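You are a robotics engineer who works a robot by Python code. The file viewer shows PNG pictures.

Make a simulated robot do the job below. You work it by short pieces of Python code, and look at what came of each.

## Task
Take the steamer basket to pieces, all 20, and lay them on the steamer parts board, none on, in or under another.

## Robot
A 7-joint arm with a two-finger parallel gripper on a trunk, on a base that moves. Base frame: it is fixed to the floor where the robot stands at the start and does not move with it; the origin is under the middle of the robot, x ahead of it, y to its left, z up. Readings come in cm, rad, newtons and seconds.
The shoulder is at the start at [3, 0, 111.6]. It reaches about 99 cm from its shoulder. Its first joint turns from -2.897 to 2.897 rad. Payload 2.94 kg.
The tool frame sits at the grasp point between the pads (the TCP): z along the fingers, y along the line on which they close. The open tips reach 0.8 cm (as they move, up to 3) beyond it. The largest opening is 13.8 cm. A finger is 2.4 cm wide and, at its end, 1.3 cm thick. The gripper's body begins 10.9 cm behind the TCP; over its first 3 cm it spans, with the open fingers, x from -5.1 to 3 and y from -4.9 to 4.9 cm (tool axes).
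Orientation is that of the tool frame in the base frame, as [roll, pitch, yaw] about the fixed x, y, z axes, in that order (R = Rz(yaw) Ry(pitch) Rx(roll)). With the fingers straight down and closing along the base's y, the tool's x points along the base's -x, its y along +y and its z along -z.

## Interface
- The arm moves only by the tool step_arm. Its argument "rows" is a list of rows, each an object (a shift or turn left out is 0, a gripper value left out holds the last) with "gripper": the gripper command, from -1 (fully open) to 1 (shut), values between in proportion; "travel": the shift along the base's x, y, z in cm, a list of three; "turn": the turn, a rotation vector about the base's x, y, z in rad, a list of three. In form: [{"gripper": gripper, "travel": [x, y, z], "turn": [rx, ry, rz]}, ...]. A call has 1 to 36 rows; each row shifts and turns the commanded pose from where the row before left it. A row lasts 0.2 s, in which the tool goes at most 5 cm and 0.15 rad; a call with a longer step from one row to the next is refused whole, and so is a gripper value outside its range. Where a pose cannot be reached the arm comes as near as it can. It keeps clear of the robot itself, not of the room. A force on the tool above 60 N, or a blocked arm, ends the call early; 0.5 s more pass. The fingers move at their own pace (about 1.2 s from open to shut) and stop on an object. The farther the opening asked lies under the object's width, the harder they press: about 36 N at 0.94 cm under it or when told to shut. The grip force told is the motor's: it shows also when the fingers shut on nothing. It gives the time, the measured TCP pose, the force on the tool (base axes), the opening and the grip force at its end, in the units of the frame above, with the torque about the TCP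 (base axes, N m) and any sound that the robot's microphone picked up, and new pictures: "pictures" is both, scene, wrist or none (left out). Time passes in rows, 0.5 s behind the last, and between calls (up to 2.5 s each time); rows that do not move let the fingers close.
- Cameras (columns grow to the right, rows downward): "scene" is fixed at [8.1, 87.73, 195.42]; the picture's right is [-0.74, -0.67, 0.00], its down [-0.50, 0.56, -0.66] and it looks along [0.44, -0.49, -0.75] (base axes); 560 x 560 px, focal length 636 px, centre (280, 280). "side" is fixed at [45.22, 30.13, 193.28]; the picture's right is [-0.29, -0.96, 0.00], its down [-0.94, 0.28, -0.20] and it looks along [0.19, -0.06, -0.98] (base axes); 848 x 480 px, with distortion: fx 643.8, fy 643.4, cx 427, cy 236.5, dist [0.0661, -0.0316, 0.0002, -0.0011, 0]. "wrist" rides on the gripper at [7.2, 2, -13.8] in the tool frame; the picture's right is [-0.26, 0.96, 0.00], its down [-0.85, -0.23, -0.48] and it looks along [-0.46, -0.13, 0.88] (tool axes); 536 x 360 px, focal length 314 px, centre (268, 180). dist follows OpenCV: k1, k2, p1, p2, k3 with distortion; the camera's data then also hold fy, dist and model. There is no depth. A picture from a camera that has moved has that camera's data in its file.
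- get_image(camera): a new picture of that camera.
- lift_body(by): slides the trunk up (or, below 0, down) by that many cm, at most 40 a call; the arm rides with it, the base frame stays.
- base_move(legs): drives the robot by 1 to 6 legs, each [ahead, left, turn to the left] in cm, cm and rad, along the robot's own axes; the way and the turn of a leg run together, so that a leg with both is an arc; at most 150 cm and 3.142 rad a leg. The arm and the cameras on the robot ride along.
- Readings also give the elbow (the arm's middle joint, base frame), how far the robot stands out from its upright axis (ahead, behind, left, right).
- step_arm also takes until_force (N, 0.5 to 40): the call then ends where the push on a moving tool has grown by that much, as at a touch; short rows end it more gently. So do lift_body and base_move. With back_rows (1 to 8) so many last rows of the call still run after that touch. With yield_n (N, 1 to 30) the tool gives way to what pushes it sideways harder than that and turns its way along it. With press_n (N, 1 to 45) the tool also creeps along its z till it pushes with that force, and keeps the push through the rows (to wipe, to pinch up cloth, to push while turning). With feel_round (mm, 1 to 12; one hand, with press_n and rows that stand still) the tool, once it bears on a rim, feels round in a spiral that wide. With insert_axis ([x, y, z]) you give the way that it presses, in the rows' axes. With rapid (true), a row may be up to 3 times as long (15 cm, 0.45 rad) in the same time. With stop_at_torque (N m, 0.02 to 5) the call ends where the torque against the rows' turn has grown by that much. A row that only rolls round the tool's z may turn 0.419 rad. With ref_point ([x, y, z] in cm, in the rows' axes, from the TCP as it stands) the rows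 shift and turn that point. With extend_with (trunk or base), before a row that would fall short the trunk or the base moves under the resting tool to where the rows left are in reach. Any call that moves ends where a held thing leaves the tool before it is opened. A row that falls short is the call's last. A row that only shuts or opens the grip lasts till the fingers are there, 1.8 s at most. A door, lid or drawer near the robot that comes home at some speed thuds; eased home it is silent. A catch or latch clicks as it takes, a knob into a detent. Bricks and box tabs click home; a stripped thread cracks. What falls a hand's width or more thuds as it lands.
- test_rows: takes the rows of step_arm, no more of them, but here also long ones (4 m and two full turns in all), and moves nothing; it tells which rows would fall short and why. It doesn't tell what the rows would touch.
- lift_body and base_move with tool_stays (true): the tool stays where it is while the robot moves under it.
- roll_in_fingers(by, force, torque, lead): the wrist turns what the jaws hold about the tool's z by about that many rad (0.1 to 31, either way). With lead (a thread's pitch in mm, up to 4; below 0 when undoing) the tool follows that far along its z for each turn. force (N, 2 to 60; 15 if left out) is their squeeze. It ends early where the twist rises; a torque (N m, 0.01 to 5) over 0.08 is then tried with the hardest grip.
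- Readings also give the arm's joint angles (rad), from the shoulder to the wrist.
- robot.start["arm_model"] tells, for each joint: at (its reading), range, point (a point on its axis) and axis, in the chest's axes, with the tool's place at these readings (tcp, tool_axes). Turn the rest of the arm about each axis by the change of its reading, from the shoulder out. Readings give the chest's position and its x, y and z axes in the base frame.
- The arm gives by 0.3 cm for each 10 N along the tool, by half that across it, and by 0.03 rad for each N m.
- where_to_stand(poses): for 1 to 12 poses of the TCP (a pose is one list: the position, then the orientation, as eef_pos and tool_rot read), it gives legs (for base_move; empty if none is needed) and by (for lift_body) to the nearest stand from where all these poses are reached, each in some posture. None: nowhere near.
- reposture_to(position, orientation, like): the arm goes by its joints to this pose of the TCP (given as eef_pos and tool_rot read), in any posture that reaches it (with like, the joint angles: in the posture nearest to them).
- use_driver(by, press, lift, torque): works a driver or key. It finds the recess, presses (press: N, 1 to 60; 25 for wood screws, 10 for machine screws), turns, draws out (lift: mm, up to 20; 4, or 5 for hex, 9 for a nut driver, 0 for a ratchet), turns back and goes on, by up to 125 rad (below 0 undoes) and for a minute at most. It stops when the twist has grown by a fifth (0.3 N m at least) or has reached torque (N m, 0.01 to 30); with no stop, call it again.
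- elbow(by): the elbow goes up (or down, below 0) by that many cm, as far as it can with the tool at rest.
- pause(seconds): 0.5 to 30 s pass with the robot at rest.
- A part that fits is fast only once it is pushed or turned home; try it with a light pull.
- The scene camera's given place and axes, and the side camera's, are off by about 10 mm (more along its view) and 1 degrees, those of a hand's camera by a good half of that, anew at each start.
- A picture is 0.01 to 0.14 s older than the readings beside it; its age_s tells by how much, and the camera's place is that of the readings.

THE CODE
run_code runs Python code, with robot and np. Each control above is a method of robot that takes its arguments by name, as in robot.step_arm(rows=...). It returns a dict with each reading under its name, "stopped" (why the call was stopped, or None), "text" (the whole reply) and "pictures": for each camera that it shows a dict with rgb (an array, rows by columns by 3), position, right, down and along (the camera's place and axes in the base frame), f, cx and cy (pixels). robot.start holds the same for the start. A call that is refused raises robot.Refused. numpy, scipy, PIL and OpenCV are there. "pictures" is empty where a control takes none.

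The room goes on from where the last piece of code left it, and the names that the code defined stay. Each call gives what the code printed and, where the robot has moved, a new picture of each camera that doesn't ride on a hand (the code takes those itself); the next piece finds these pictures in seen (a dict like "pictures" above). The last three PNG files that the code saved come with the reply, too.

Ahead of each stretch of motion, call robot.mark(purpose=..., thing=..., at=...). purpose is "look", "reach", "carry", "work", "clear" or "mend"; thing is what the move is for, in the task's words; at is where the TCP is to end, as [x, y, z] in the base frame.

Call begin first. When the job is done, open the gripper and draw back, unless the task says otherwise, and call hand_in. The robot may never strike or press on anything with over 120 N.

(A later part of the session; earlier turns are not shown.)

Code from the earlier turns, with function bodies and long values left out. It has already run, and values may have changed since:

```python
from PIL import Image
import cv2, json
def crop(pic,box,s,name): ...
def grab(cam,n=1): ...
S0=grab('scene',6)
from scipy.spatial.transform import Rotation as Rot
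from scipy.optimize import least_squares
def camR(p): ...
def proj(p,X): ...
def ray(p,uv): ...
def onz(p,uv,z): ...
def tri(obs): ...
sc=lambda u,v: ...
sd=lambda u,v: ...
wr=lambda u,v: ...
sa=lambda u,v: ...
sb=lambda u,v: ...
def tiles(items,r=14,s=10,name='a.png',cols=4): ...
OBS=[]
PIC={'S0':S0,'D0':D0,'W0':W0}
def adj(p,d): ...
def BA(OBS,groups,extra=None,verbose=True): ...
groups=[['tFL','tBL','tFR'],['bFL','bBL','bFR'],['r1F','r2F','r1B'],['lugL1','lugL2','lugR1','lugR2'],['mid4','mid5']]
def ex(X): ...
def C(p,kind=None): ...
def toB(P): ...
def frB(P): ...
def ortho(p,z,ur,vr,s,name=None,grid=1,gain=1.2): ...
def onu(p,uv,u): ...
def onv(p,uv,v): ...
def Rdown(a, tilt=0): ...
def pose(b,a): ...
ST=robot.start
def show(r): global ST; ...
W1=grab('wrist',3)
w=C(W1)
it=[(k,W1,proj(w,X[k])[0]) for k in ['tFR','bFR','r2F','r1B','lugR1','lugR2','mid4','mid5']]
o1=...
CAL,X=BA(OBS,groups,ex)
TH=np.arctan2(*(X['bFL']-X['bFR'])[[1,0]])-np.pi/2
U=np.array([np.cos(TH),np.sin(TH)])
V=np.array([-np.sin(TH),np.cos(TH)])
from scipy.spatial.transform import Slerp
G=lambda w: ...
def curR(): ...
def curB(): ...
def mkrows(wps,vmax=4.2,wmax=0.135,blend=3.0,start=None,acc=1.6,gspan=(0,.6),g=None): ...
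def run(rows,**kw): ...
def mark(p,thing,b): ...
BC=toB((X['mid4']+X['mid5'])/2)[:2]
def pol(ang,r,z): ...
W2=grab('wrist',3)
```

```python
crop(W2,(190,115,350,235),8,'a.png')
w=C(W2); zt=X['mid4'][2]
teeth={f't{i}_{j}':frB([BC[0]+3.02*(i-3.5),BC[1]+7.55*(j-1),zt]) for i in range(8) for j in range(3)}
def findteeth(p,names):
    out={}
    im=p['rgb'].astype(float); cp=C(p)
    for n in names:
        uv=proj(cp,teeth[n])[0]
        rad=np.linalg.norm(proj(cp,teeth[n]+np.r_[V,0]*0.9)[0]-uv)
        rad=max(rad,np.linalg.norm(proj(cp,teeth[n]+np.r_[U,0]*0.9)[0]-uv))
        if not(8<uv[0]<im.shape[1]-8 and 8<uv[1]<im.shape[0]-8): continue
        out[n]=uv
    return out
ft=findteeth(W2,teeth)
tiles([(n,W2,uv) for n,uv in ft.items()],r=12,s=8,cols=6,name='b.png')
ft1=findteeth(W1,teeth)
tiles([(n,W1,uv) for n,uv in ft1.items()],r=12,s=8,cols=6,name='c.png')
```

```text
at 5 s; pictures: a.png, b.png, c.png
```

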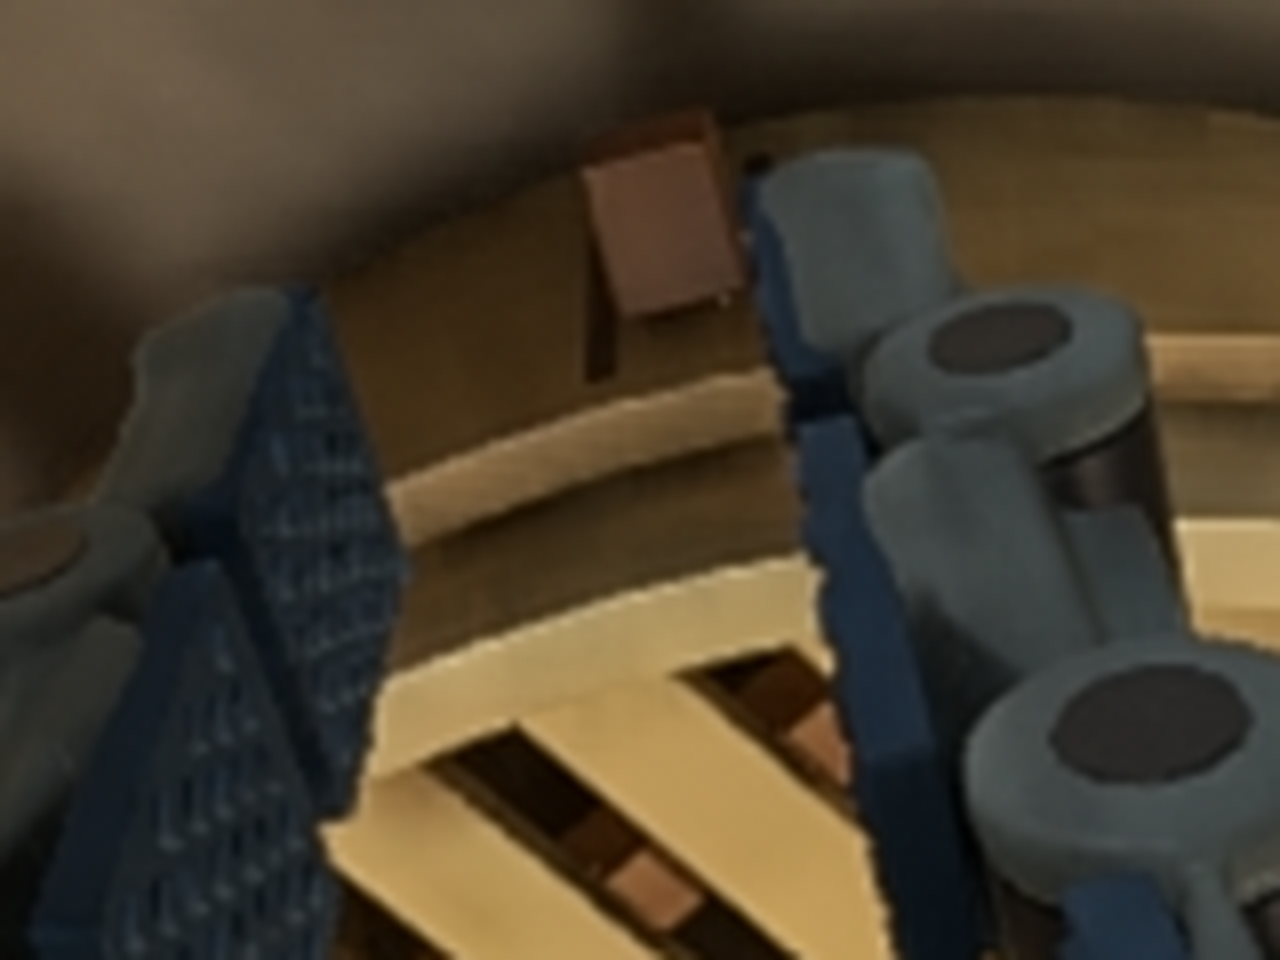

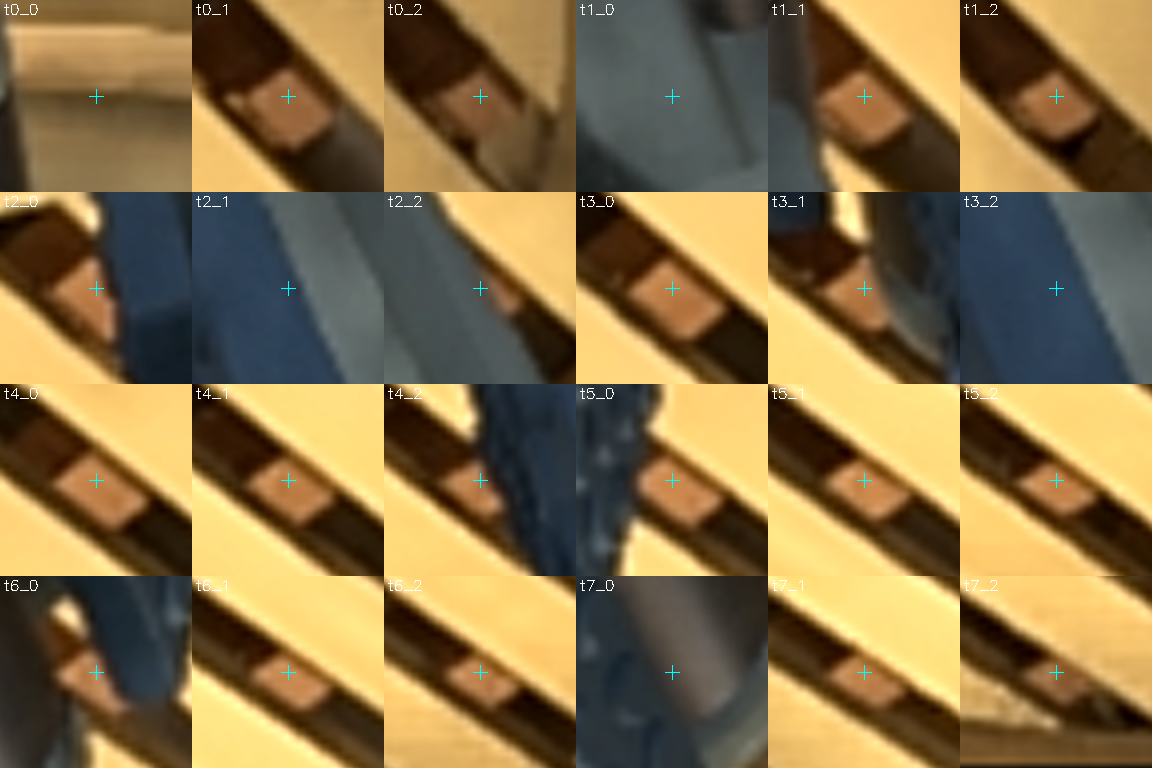

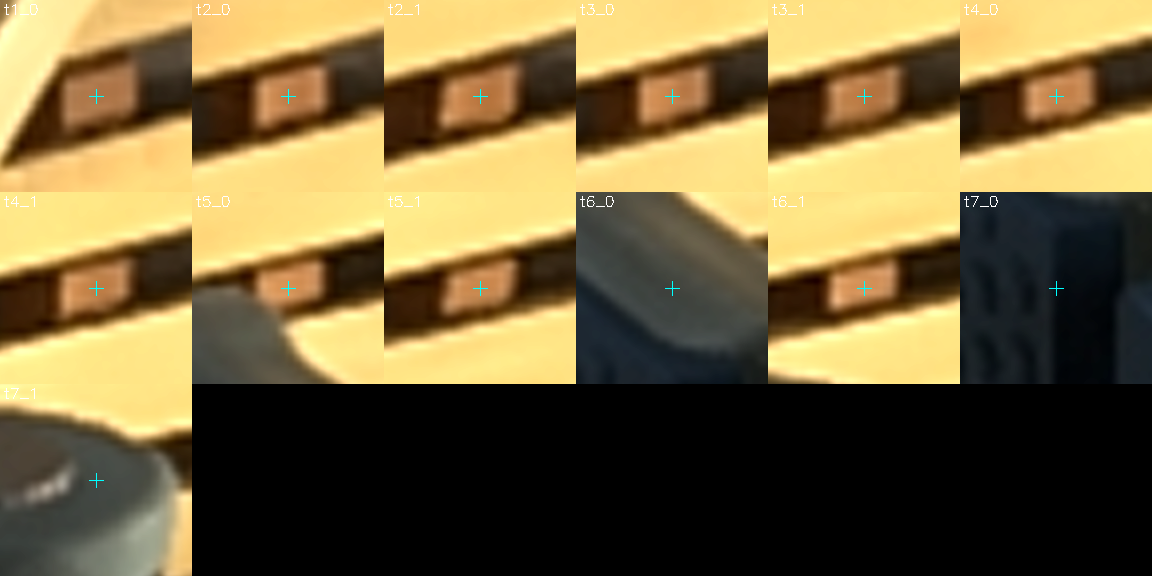

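```python
from scipy import ndimage as ndi
def toothc(p,uv,r=8):
    s=4; M=np.array([[s,0,r*s-uv[0]*s+(s*.5-.5)],[0,s,r*s-uv[1]*s+(s*.5-.5)]])
    t=cv2.warpAffine(p['rgb'],M,(2*r*s,2*r*s),flags=cv2.INTER_CUBIC).astype(float)
    m=(t[...,1]/np.maximum(t[...,0],1)<0.74)&(t[...,0]>0.68*t[r*s-3:r*s+7,r*s-4:r*s+4,0].mean())
    m=ndi.binary_opening(m,iterations=3); l,n=ndi.label(m); k=l[r*s+2,r*s]
    if k==0: return None
    cy,cx=ndi.center_of_mass(l==k); return uv+(np.array([cx,cy])+.5-r*s)/s
OBS=[o for o in OBS if not o[0].startswith('mid')]
good2=['t0_1','t1_1','t1_2','t3_0','t4_0','t4_1','t5_0','t5_1','t5_2','t6_1','t6_2','t7_1']
good1=['t1_0','t2_0','t2_1','t3_0','t3_1','t4_0','t4_1','t5_1','t6_1']
names=sorted(set(good1+good2))
for c,gs in (('W2',good2),('W1',good1),('D0',names),('S0',[n for n in names if n not in('t1_2',)])):
    ff=findteeth(PIC[c],gs)
    for n,uv in ff.items():
        q=toothc(PIC[c],uv,8 if c[0]=='W' else 5)
        if q is not None and np.linalg.norm(q-uv)<2.2: OBS.append((n,c,q))
c2=lambda u,v:np.array([190+u/8,115+v/8]); c1=lambda u,v:np.array([340+u/6,v/6])
OBS+=[('p240a','W2',c2(703,141)),('p240a','W1',c1(186,168)),('p240b','W2',c2(585,172)),('p240b','W1',c1(160,240)),
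      ('lugR1','W2',np.array([370,517])/2.5)]
groups=[['tFL','tBL','tFR'],['bFL','bBL','bFR'],['r1F','r2F','r1B'],['lugL1','lugL2','lugR1','lugR2'],names,['p240a','p240b']]
CAL,X=BA(OBS,groups,ex)
for k in X: print(k,toB(X[k]))
def tool_cam(p,st):
    cp=C(p); R=Rot.from_euler('xyz',st['tool_rot']).as_matrix(); q=dict(cp)
    q['position']=R.T@(cp['position']-st['eef_pos'])
    for k in('right','down','along'): q[k]=R.T@cp[k]
    return q
tc=tool_cam(W2,ST); print(tc['position'])
def onplane(p,uv,ax,val):
    d=ray(p,uv)[0]; return p['position']+d*(val-p['position'][ax])/d[ax]
print('L near',onplane(tc,c2(318,287),1,-1.515),'L far',onplane(tc,c2(410,570),1,-1.515))
print('L near x',onplane(tc,c2(318,287),0,1.15),'R near x',onplane(tc,c2(745,180),0,1.15),'R back',onplane(tc,c2(925,152),0,1.15),'L back',onplane(tc,c2(135,352),0,1.15))
```

```text
S [-0.92 -0.77 -0.26] [ 0.95 -0.49  0.64]
D [ 0.   -0.49 -0.42] [-0.3  -0.35  0.22]
W [ 0.12 -0.38  0.21] [ 0.44  0.18 -0.33]
bBL [93.52 65.89 78.67] [0.22 0.3  0.52] [('S0', [0.0, 0.0]), ('D0', [-0.0, -0.0])]
bFL [42.56 55.26 78.66] [0.17 0.22 0.52] [('S0', [0.2, -0.5]), ('D0', [-0.4, 0.2])]
bFR [ 59.75 -27.08  78.67] [0.09 0.1  0.52] [('S0', [0.5, 0.5]), ('D0', [0.3, -0.9]), ('W0', [-0.4, -0.0]), ('W1', [0.7, -0.2])]
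lugL1 [63.96 38.64 86.44] [0.13 0.18 0.52] [('S0', [0.1, -0.0]), ('D0', [-0.1, -0.0])]
lugL2 [61.06 38.   86.44] [0.13 0.18 0.52] [('S0', [0.1, 0.5]), ('D0', [0.1, -0.3])]
lugR1 [71.18  3.42 86.44] [0.09 0.09 0.52] [('S0', [-0.2, 0.3]), ('D0', [0.2, -0.3]), ('W1', [0.0, -0.4]), ('W2', [-0.1, 0.1])]
lugR2 [68.3   2.8  86.44] [0.09 0.09 0.52] [('S0', [-0.1, -0.3]), ('D0', [0.2, 0.4]), ('W1', [0.1, 0.2])]
p240a [60.15  4.58 84.02] [0.08 0.18 0.69] [('W2', [0.3, -0.0]), ('W1', [-0.2, 0.4])]
p240b [61.28  4.23 84.02] [0.09 0.17 0.69] [('W2', [-0.1, 0.2]), ('W1', [-0.1, -0.3])]
r1B [106.26   2.4   79.65] [0.18 0.17 0.52] [('S0', [0.6, 0.2]), ('D0', [-0.4, 0.1]), ('W0', [-0.2, 0.3]), ('W1', [-0.0, 0.1])]
r1F [56.22 -7.94 79.65] [0.09 0.09 0.52] [('S0', [-0.1, -0.0]), ('D0', [-0.1, -0.0]), ('W0', [-0.1, -0.1])]
r2F [ 58.06 -16.76  79.65] [0.07 0.07 0.52] [('S0', [0.2, 0.3]), ('D0', [-0.2, 0.2]), ('W0', [-0.0, 0.5]), ('W1', [-0.1, -0.1])]
t0_1 [55.84 18.64 81.59] [0.08 0.12 0.52] [('W2', [0.0, -0.0]), ('D0', [-0.2, 0.0]), ('S0', [0.1, -0.3])]
t1_0 [60.3  11.94 81.59] [0.07 0.1  0.52] [('W1', [0.1, 0.0]), ('D0', [0.2, -0.1]), ('S0', [-0.1, 0.2])]
t1_1 [58.78 19.23 81.59] [0.08 0.13 0.52] [('W2', [0.1, -0.1]), ('D0', [0.0, -0.2]), ('S0', [-0.2, 0.1])]
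t1_2 [57.25 26.61 81.59] [0.1  0.17 0.52] [('W2', [0.0, 0.0])]
t2_0 [63.27 12.53 81.59] [0.08 0.11 0.52] [('W1', [0.2, 0.0]), ('D0', [0.0, -0.2]), ('S0', [0.3, -0.1])]
t2_1 [61.73 19.93 81.59] [0.08 0.13 0.52] [('W1', [0.2, 0.0]), ('D0', [0.1, -0.1]), ('S0', [0.1, -0.2])]
t3_0 [66.2  13.11 81.59] [0.07 0.11 0.52] [('W2', [0.0, -0.1]), ('W1', [0.3, -0.1]), ('D0', [0.2, -0.3]), ('S0', [-0.2, -0.1])]
t3_1 [64.66 20.49 81.59] [0.08 0.13 0.52] [('W1', [0.1, -0.1]), ('D0', [0.2, -0.2]), ('S0', [-0.2, -0.1])]
t4_0 [69.14 13.76 81.59] [0.08 0.11 0.52] [('W2', [0.2, 0.1]), ('W1', [-0.2, -0.0]), ('D0', [0.2, -0.0]), ('S0', [-0.2, -0.0])]
t4_1 [67.61 21.09 81.59] [0.08 0.13 0.52] [('W2', [-0.1, 0.0]), ('W1', [-0.0, 0.0]), ('D0', [-0.1, 0.3]), ('S0', [-0.0, -0.2])]
t5_0 [72.08 14.36 81.59] [0.09 0.12 0.52] [('W2', [-0.2, -0.0]), ('D0', [0.1, 0.5]), ('S0', [-0.5, -0.0])]
t5_1 [70.52 21.72 81.59] [0.09 0.14 0.52] [('W2', [-0.2, -0.1]), ('W1', [-0.2, -0.1]), ('D0', [-0.1, 0.4]), ('S0', [-0.4, 0.1])]
t5_2 [68.98 29.05 81.59] [0.1  0.16 0.52] [('W2', [-0.1, -0.2]), ('D0', [-0.2, 0.3]), ('S0', [-0.2, -0.3])]
t6_1 [73.44 22.34 81.59] [0.1  0.14 0.52] [('W2', [0.1, 0.1]), ('W1', [-0.1, -0.0])]
t6_2 [71.88 29.64 81.59] [0.11 0.17 0.52] [('W2', [-0.0, -0.1]), ('S0', [-0.1, 0.0])]
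t7_1 [76.39 22.91 81.59] [0.11 0.15 0.52] [('W2', [0.0, -0.0]), ('S0', [-0.1, -0.1])]
tBL [94.59 70.12 77.57] [0.24 0.32 0.52] [('S0', [-0.1, -0.0]), ('D0', [0.1, 0.0])]
tFL [40.49 58.78 77.57] [0.19 0.24 0.52] [('S0', [0.3, 0.3]), ('D0', [-0.1, -0.3])]
tFR [ 59.74 -33.4   77.57] [0.11 0.12 0.52] [('S0', [0.2, -0.3]), ('D0', [-0.1, 0.4]), ('W0', [0.7, -0.5]), ('W1', [-0.5, 0.6])]
bBL [52.12 84.25 78.67]
bFL [ 0.06 84.32 78.66]
bFR [-0.05  0.21 78.67]
lugL1 [17.59 63.66 86.44]
lugL2 [14.62 63.63 86.44]
lugR1 [17.42 27.7  86.44]
lugR2 [14.47 27.69 86.44]
p240a [ 6.85 31.11 84.02]
p240b [ 7.89 30.53 84.02]
r1B [51.53 19.5  79.65]
r1F [ 0.44 19.67 79.65]
r2F [ 0.43 10.66 79.65]
t0_1 [ 5.53 45.76 81.59]
t1_0 [ 8.52 38.28 81.59]
t1_1 [ 8.53 45.73 81.59]
t1_2 [ 8.54 53.27 81.59]
t2_0 [11.54 38.25 81.59]
t2_1 [11.56 45.81 81.59]
t3_0 [14.53 38.22 81.59]
t3_1 [14.54 45.75 81.59]
t4_0 [17.54 38.25 81.59]
t4_1 [17.55 45.74 81.59]
t5_0 [20.54 38.23 81.59]
t5_1 [20.53 45.75 81.59]
t5_2 [20.53 53.25 81.59]
t6_1 [23.52 45.76 81.59]
t6_2 [23.49 53.23 81.59]
t7_1 [26.52 45.71 81.59]
tBL [54.03 88.17 77.57]
tFL [-1.24 88.19 77.57]
tFR [-1.35 -5.98 77.57]
[  7.47   2.3  -13.47]
L near [ 1.46 -1.52  2.79] L far [-0.77 -1.52  2.6 ]
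L near x [ 1.15 -1.71  3.63] R near x [1.15 1.51 3.65] R back [1.15 2.8  3.32] L back [ 1.15 -3.07  3.24]
at 5 s; pictures: none, as the robot has not moved
```

```python
fo=[('oLn',W1,np.array([316,475])/2.5),('oLf',W1,np.array([364,562])/2.5),('oRn',W1,np.array([992,318])/2.5),('oRf',W1,np.array([997,430])/2.5),
('cLn',W2,c2(318,287)),('cLf',W2,c2(410,570)),('cRn',W2,c2(745,180)),('p',W2,c2(703,141))]
tiles(fo,r=12,s=14,cols=4)
```

```text
at 5 s; pictures: a.png
```

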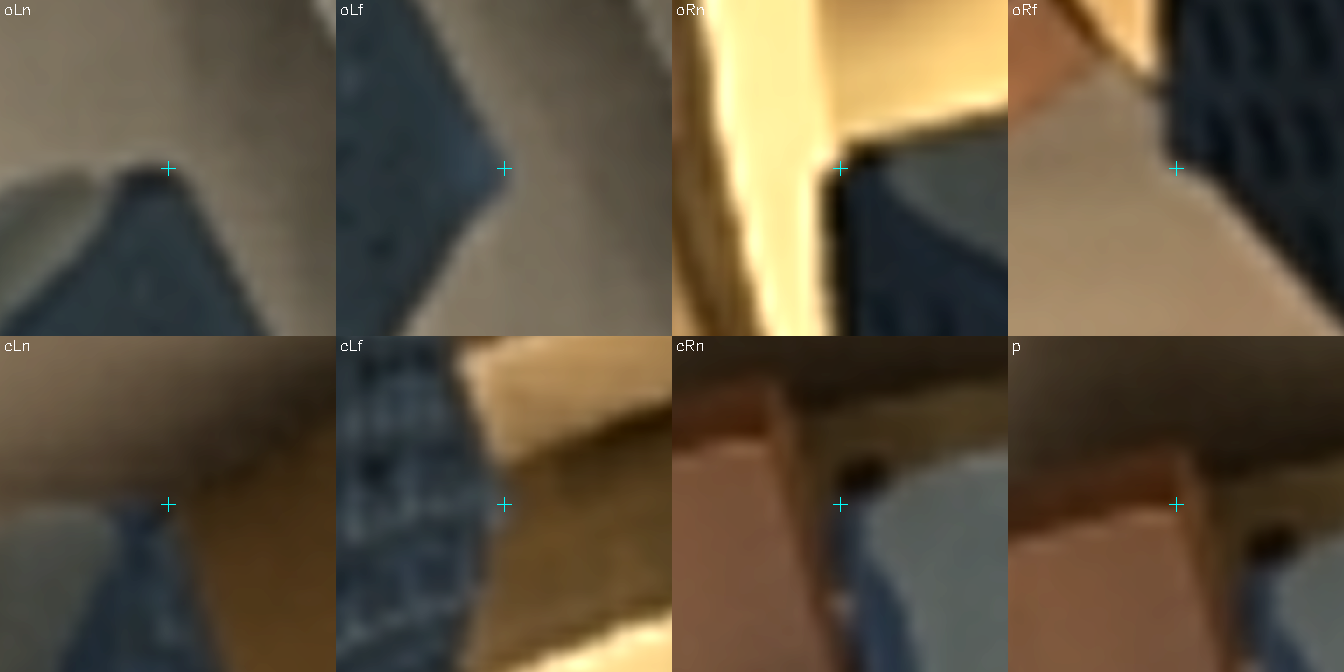

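```python
F={'oLn':fo[0][2]+[.7,0],'oLf':fo[1][2]+[.7,.7],'oRn':fo[2][2]+[-1.1,-.7],'oRf':fo[3][2]+[-.7,-.5],'cLn':fo[4][2]+[.2,0],'cLf':fo[5][2]+[.5,0],'cRn':fo[6][2]+[-.6,-.5]}
def ff(x):
    xn,xf,zo,zc,wo,wc,y0=x
    Q={'oLn':(xn,y0-wo/2,zo),'oLf':(xf,y0-wo/2,zo),'oRn':(xn,y0+wo/2,zo),'oRf':(xf,y0+wo/2,zo),'cLn':(xn,y0-wc/2,zc),'cLf':(xf,y0-wc/2,zc),'cRn':(xn,y0+wc/2,zc)}
    return np.r_[np.concatenate([proj(tc,Q[k])[0]-F[k] for k in F]),(wo-13.8)*100]
s_=least_squares(ff,[1.2,-1.2,.8,3,13.8,3,0]); print(s_.x,s_.fun)
# overlay ring model
def overlay(p,curves,s=3,box=None,name='a.png',gain=1.3):
    cp=C(p); im=cv2.resize(p['rgb'],None,fx=s,fy=s,interpolation=cv2.INTER_CUBIC); im=np.clip(im*float(gain),0,255).astype(np.uint8)
    for cv_,col in curves:
        uv=proj(cp,frB(cv_))*s-.5
        for q in uv:
            if np.all(np.abs(q)<1e4): cv2.circle(im,(int(round(q[0])),int(round(q[1]))),1,col,-1)
    if box: im=im[box[1]*s:box[3]*s,box[0]*s:box[2]*s]
    Image.fromarray(im).save(name)
BC=np.array([16.04,45.75])
def circ(c,r,z,n=180): a=np.linspace(0,2*np.pi,n,endpoint=False); return np.c_[c[0]+r*np.cos(a),c[1]+r*np.sin(a),np.full(n,z)]
cur=[(circ(BC,14.7,87.6),(255,0,0)),(circ(BC,13.8,87.6),(255,0,0)),(circ(BC,15.6,85.6),(0,255,0)),(circ(BC,15.6,78.67),(0,255,255))]
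overlay(W2,cur,4,(130,100,536,360),'a.png'); overlay(W1,cur,5,(330,0,536,200),'b.png'); overlay(S0,cur,6,(210,245,390,415),'c.png')
```

```text
[ 1.42 -0.96  0.77  2.96 13.8   3.07 -0.03] [ 0.19  0.98  0.65  1.38 -0.63 -0.6   0.42 -1.49 -0.51 -0.38  0.13  0.   -0.2   0.31 -0.  ]
at 5 s; pictures: a.png, b.png, c.png
```

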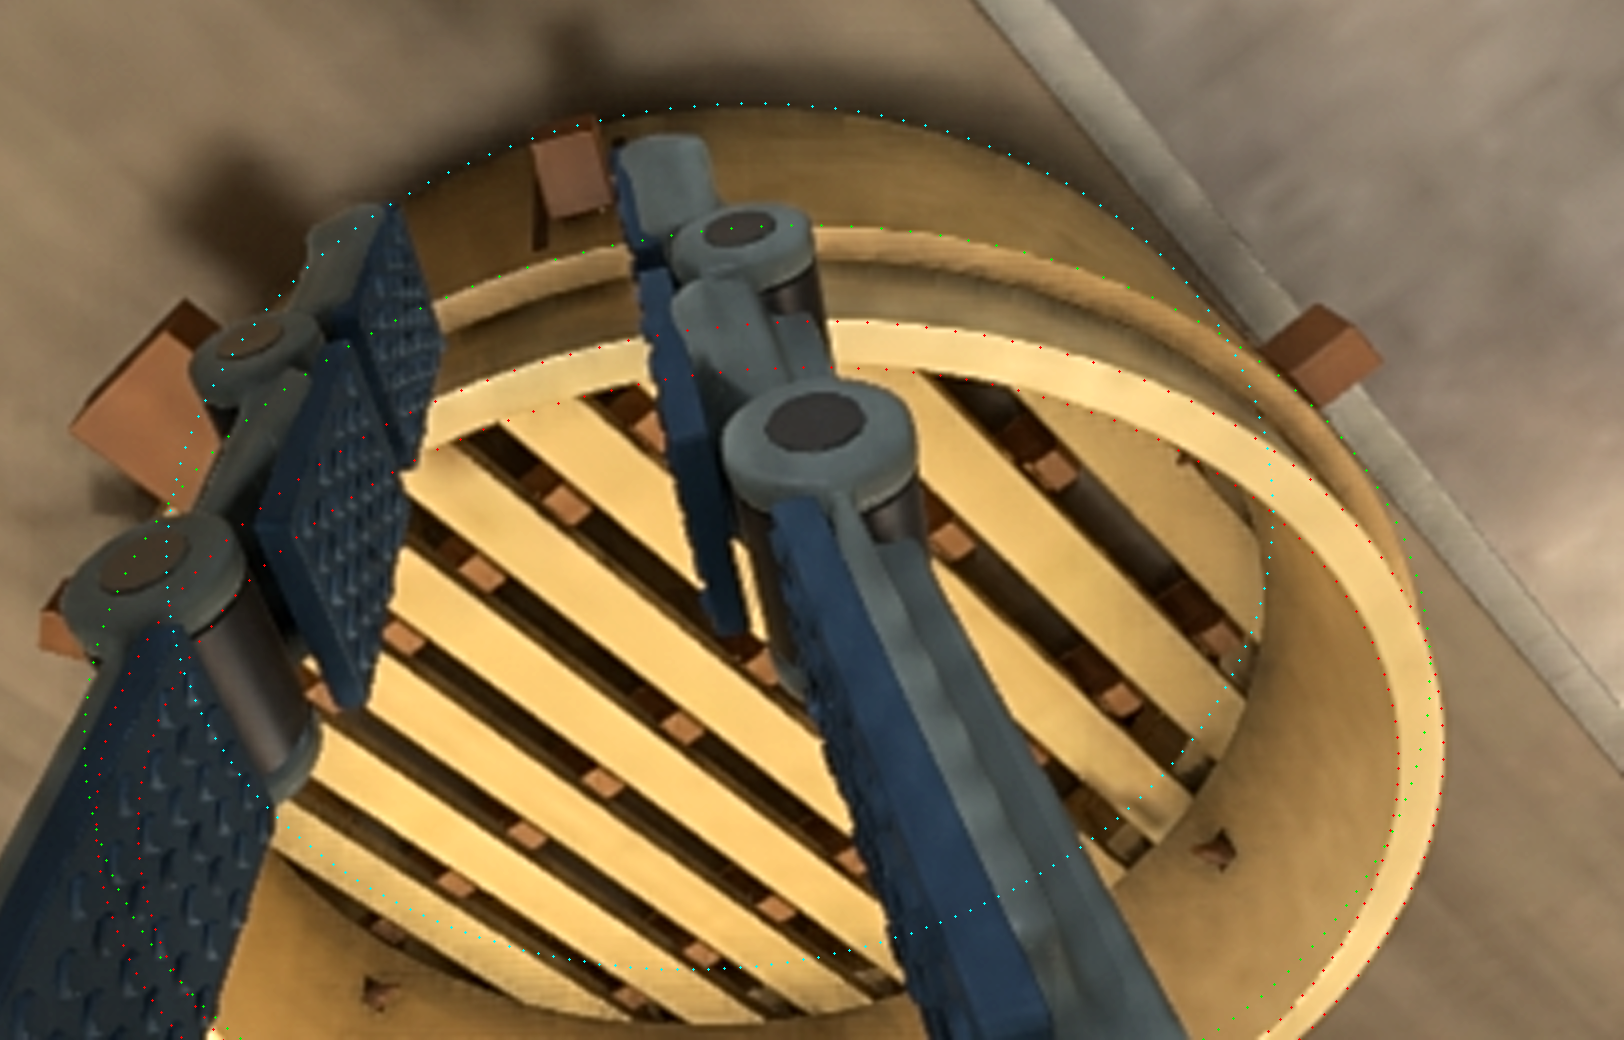

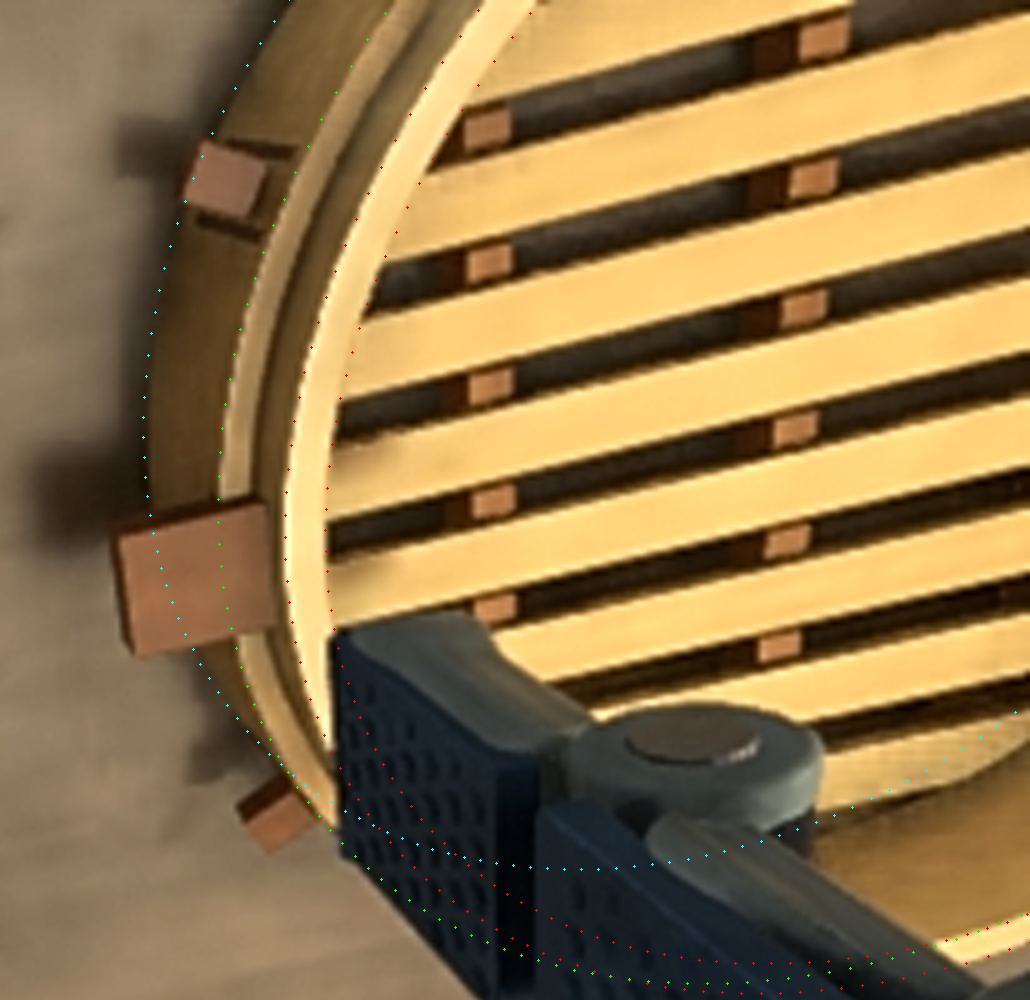

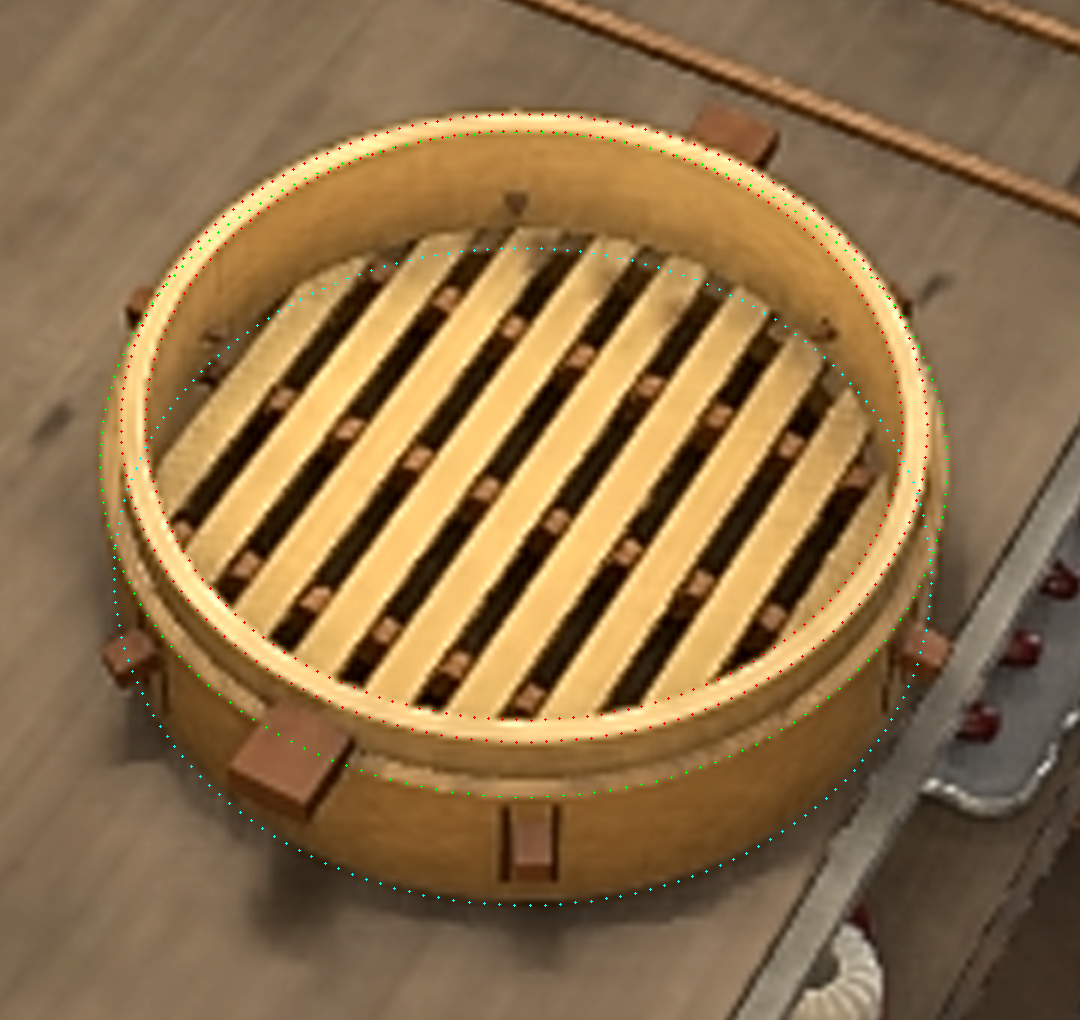

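```python
ZB=78.67; ZPEG=85.95
mark('reach','front-right peg',pol(240,17.1,ZPEG))
rows=mkrows([(pol(239.85,17.15,88.5),240),(pol(239.85,17.15,ZPEG),240)],vmax=2.5,acc=1.0,g=G(2.4))
r=run(rows+[{'gripper':G(0.4)}])
W3=grab('wrist',2); crop(W3,(150,60,390,240),5,'a.png')
```

```text
B [ 7.3  31.15 85.98] a 239.9 z [-0.002, -0.006, -1.0] w 1.33 g 26.8 F [0.6, 0.0, -0.3] T [-0.02, -0.01, -0.01] stop None t 7.2
   q [0.731, 0.513, 0.592, 2.229, -0.562, 0.55, -0.745] chest [-32.07  38.92 111.64] {"joints allow a turn about the tool's z of": [5.236, -2.793]}
at 7 s; pictures: scene, side, a.png
```

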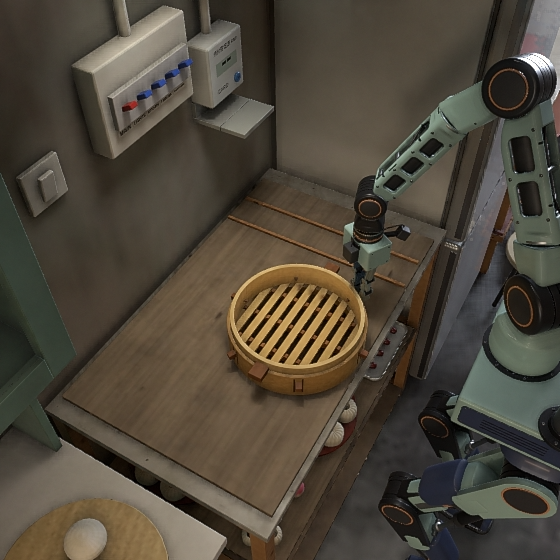

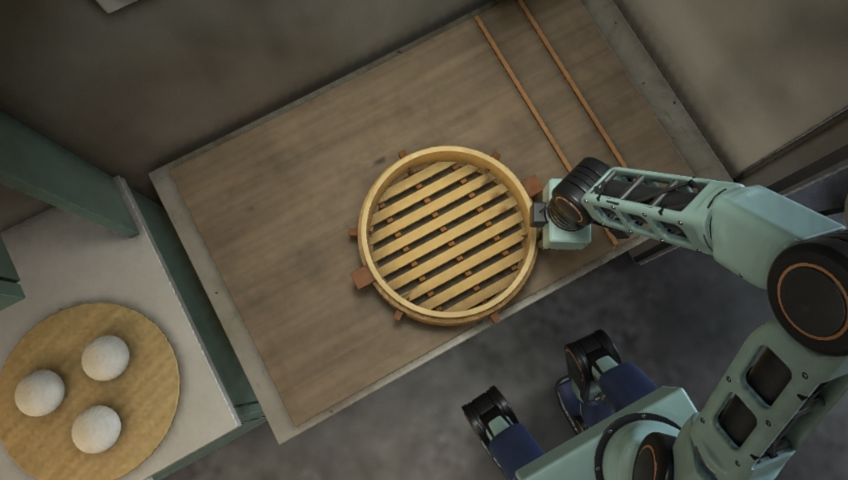

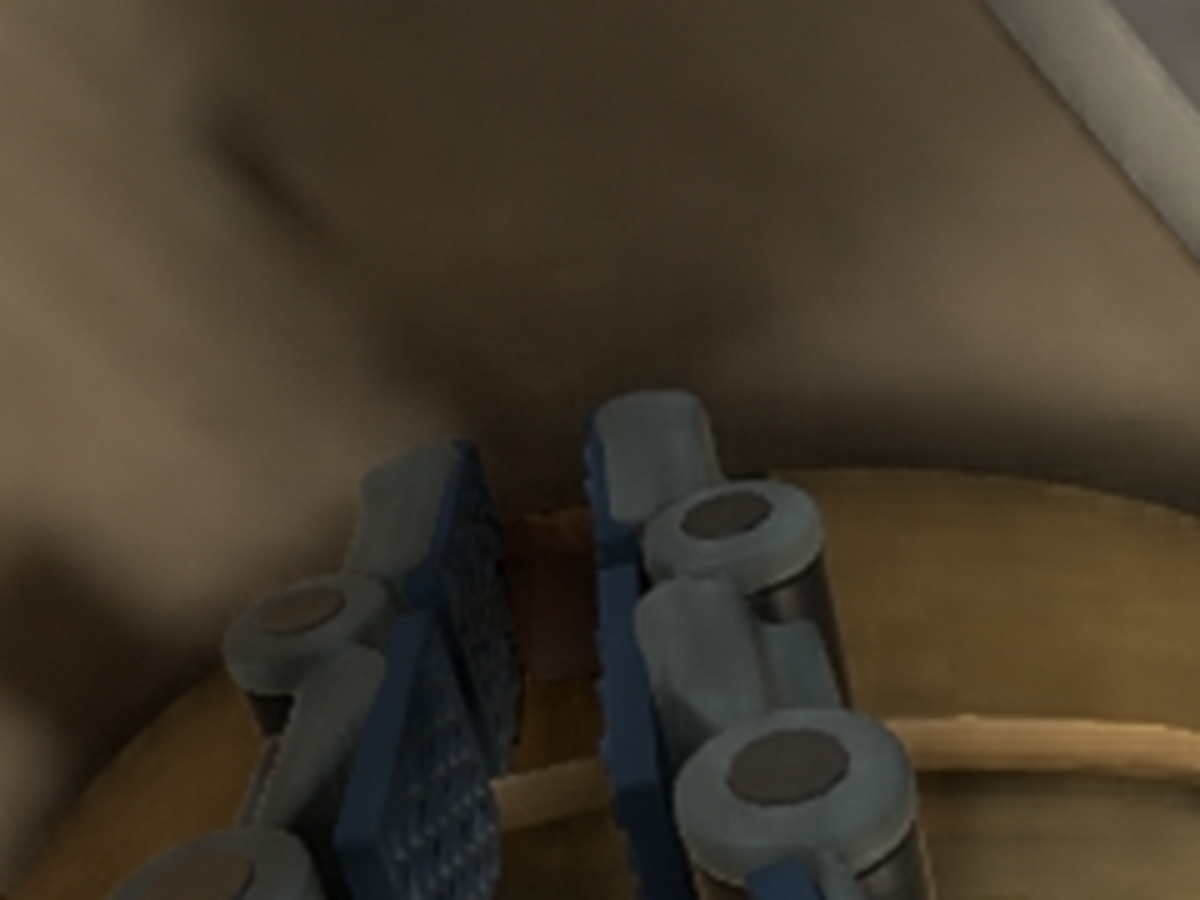

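```python
def line(dB,n,**kw):
    d=frB(dB)-frB([0,0,0]); return [dict(travel=[float(x) for x in d/n],**kw) for i in range(n)]
def rad(ang,l): a=np.radians(ang); return np.array([l*np.cos(a),l*np.sin(a),0])
mark('work','front-right peg',pol(240,20.4,ZPEG))
r=run(line(rad(240,1.0),3),until_force=8)
W3=grab('wrist',2); crop(W3,(150,60,390,240),5,'a.png')
D1=grab('side',2)
overlay(D1,cur,5,(335,130,565,340),'b.png')
```

```text
B [ 6.69 30.17 85.92] a 239.9 z [-0.002, -0.006, -1.0] w 1.33 g 27.6 F [-0.3, -0.2, 0.2] T [-0.02, 0.03, -0.02] stop None t 8.3
   q [0.763, 0.508, 0.59, 2.239, -0.562, 0.545, -0.775] chest [-32.07  38.91 111.64] {"joints allow a turn about the tool's z of": [5.236, -2.793]}
at 8 s; pictures: scene, side, a.png, b.png
```

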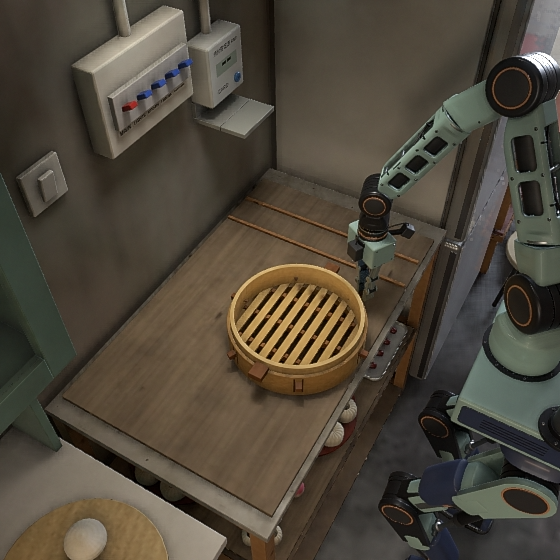

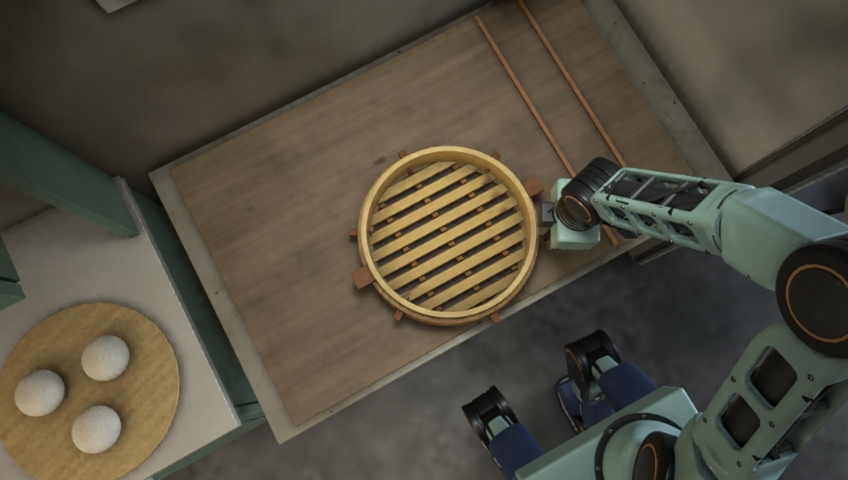

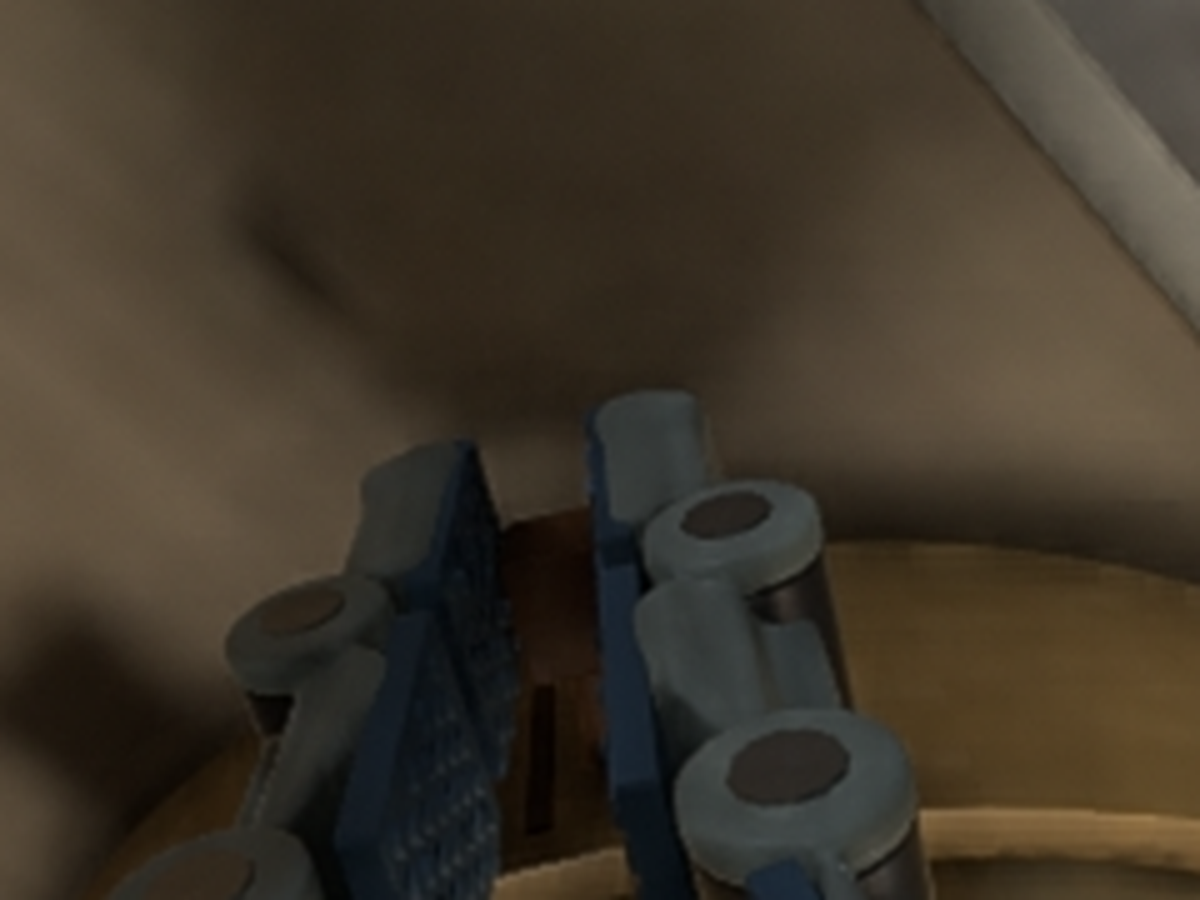

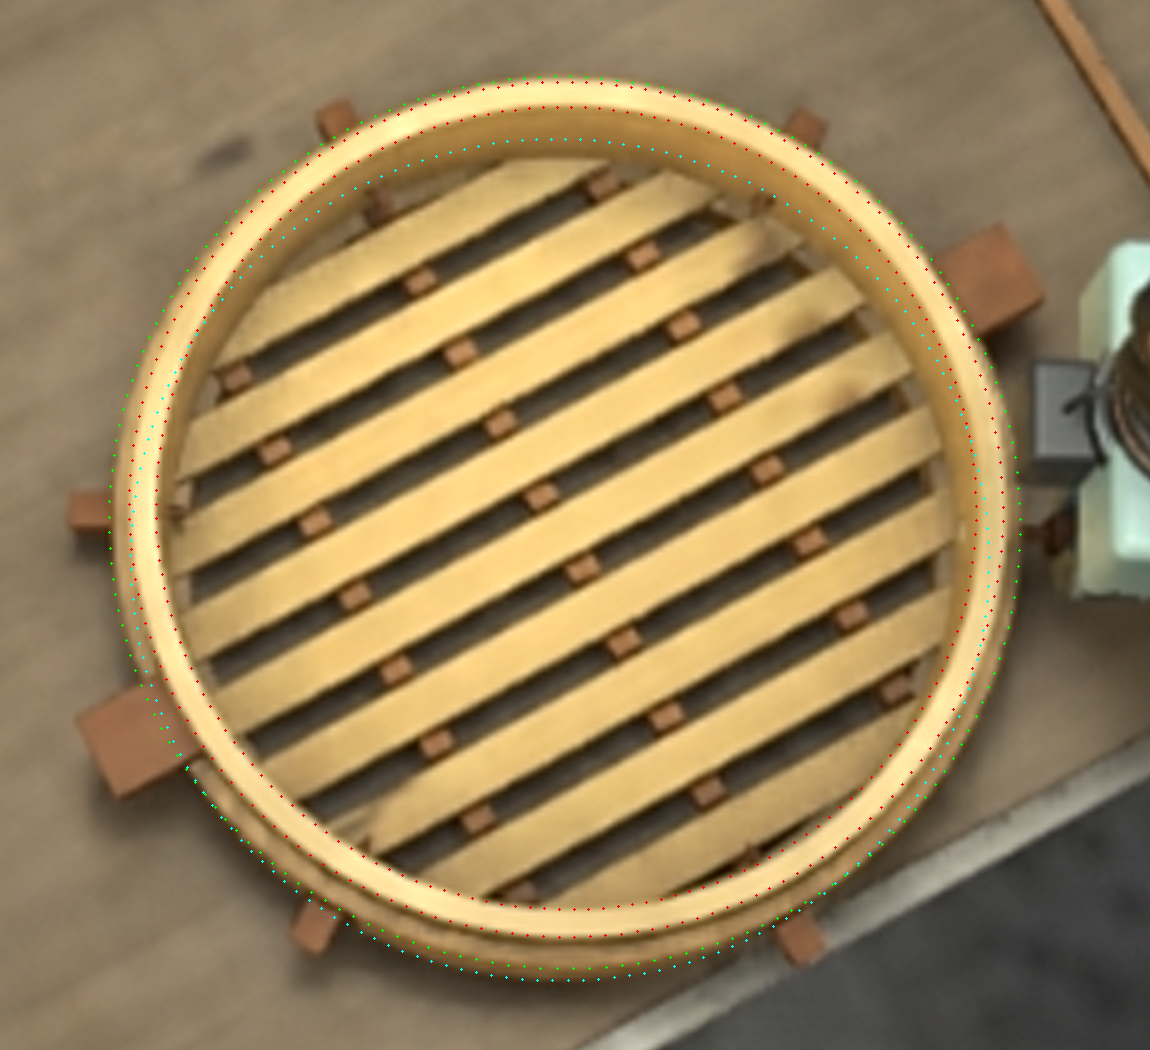

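```python
EST=[np.array(ST['eef_pos'],float),curR()]
LOG=[]
def run(rows,k=0.5,**kw):
    global EST
    p,R=EST
    for r_ in rows:
        p=p+np.array(r_.get('travel',[0,0,0])); R=Rot.from_rotvec(r_.get('turn',[0,0,0]))*R
    r=robot.step_arm(rows=rows,**kw); show(r)
    dp=np.array(r['eef_pos'])-p; dr=(curR()*R.inv()).as_rotvec()
    if r['stopped'] or np.linalg.norm(dp)>0.6: k=1
    print('   innov',(toB(r['eef_pos'])-toB(p)),(dr*1000).round(0)); LOG.append((dp,dr))
    EST=[p+k*dp,Rot.from_rotvec(k*dr)*R]
    return r
def path(wps,**kw):
    kw.setdefault('start',tuple(EST)); return mkrows(wps,**kw)
def endof(rows,start=None):
    p,R=start or EST
    for r_ in rows:
        p=p+np.array(r_.get('travel',[0,0,0])); R=Rot.from_rotvec(r_.get('turn',[0,0,0]))*R
    return p,R
mark('work','front-right peg',pol(240,20.6,ZPEG))
r=run(line(rad(240,2.3),3))
W3=grab('wrist',2); crop(W3,(150,60,390,240),5,'a.png')
D1=grab('side',2); crop(D1,(480,190,600,280),8,'b.png')
```

```text
B [ 5.63 28.26 85.97] a 239.9 z [-0.002, -0.004, -1.0] w 1.33 g 26.9 F [-0.2, -0.1, 0.6] T [0.03, 0.02, -0.01] stop None t 9.3
   q [0.826, 0.497, 0.588, 2.258, -0.559, 0.531, -0.836] chest [-32.08  38.9  111.64] {"joints allow a turn about the tool's z of": [5.411, -2.618]}
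   innov [0.09 0.08 0.05] [ 2. -1.  0.]
at 9 s; pictures: scene, side, a.png, b.png
```

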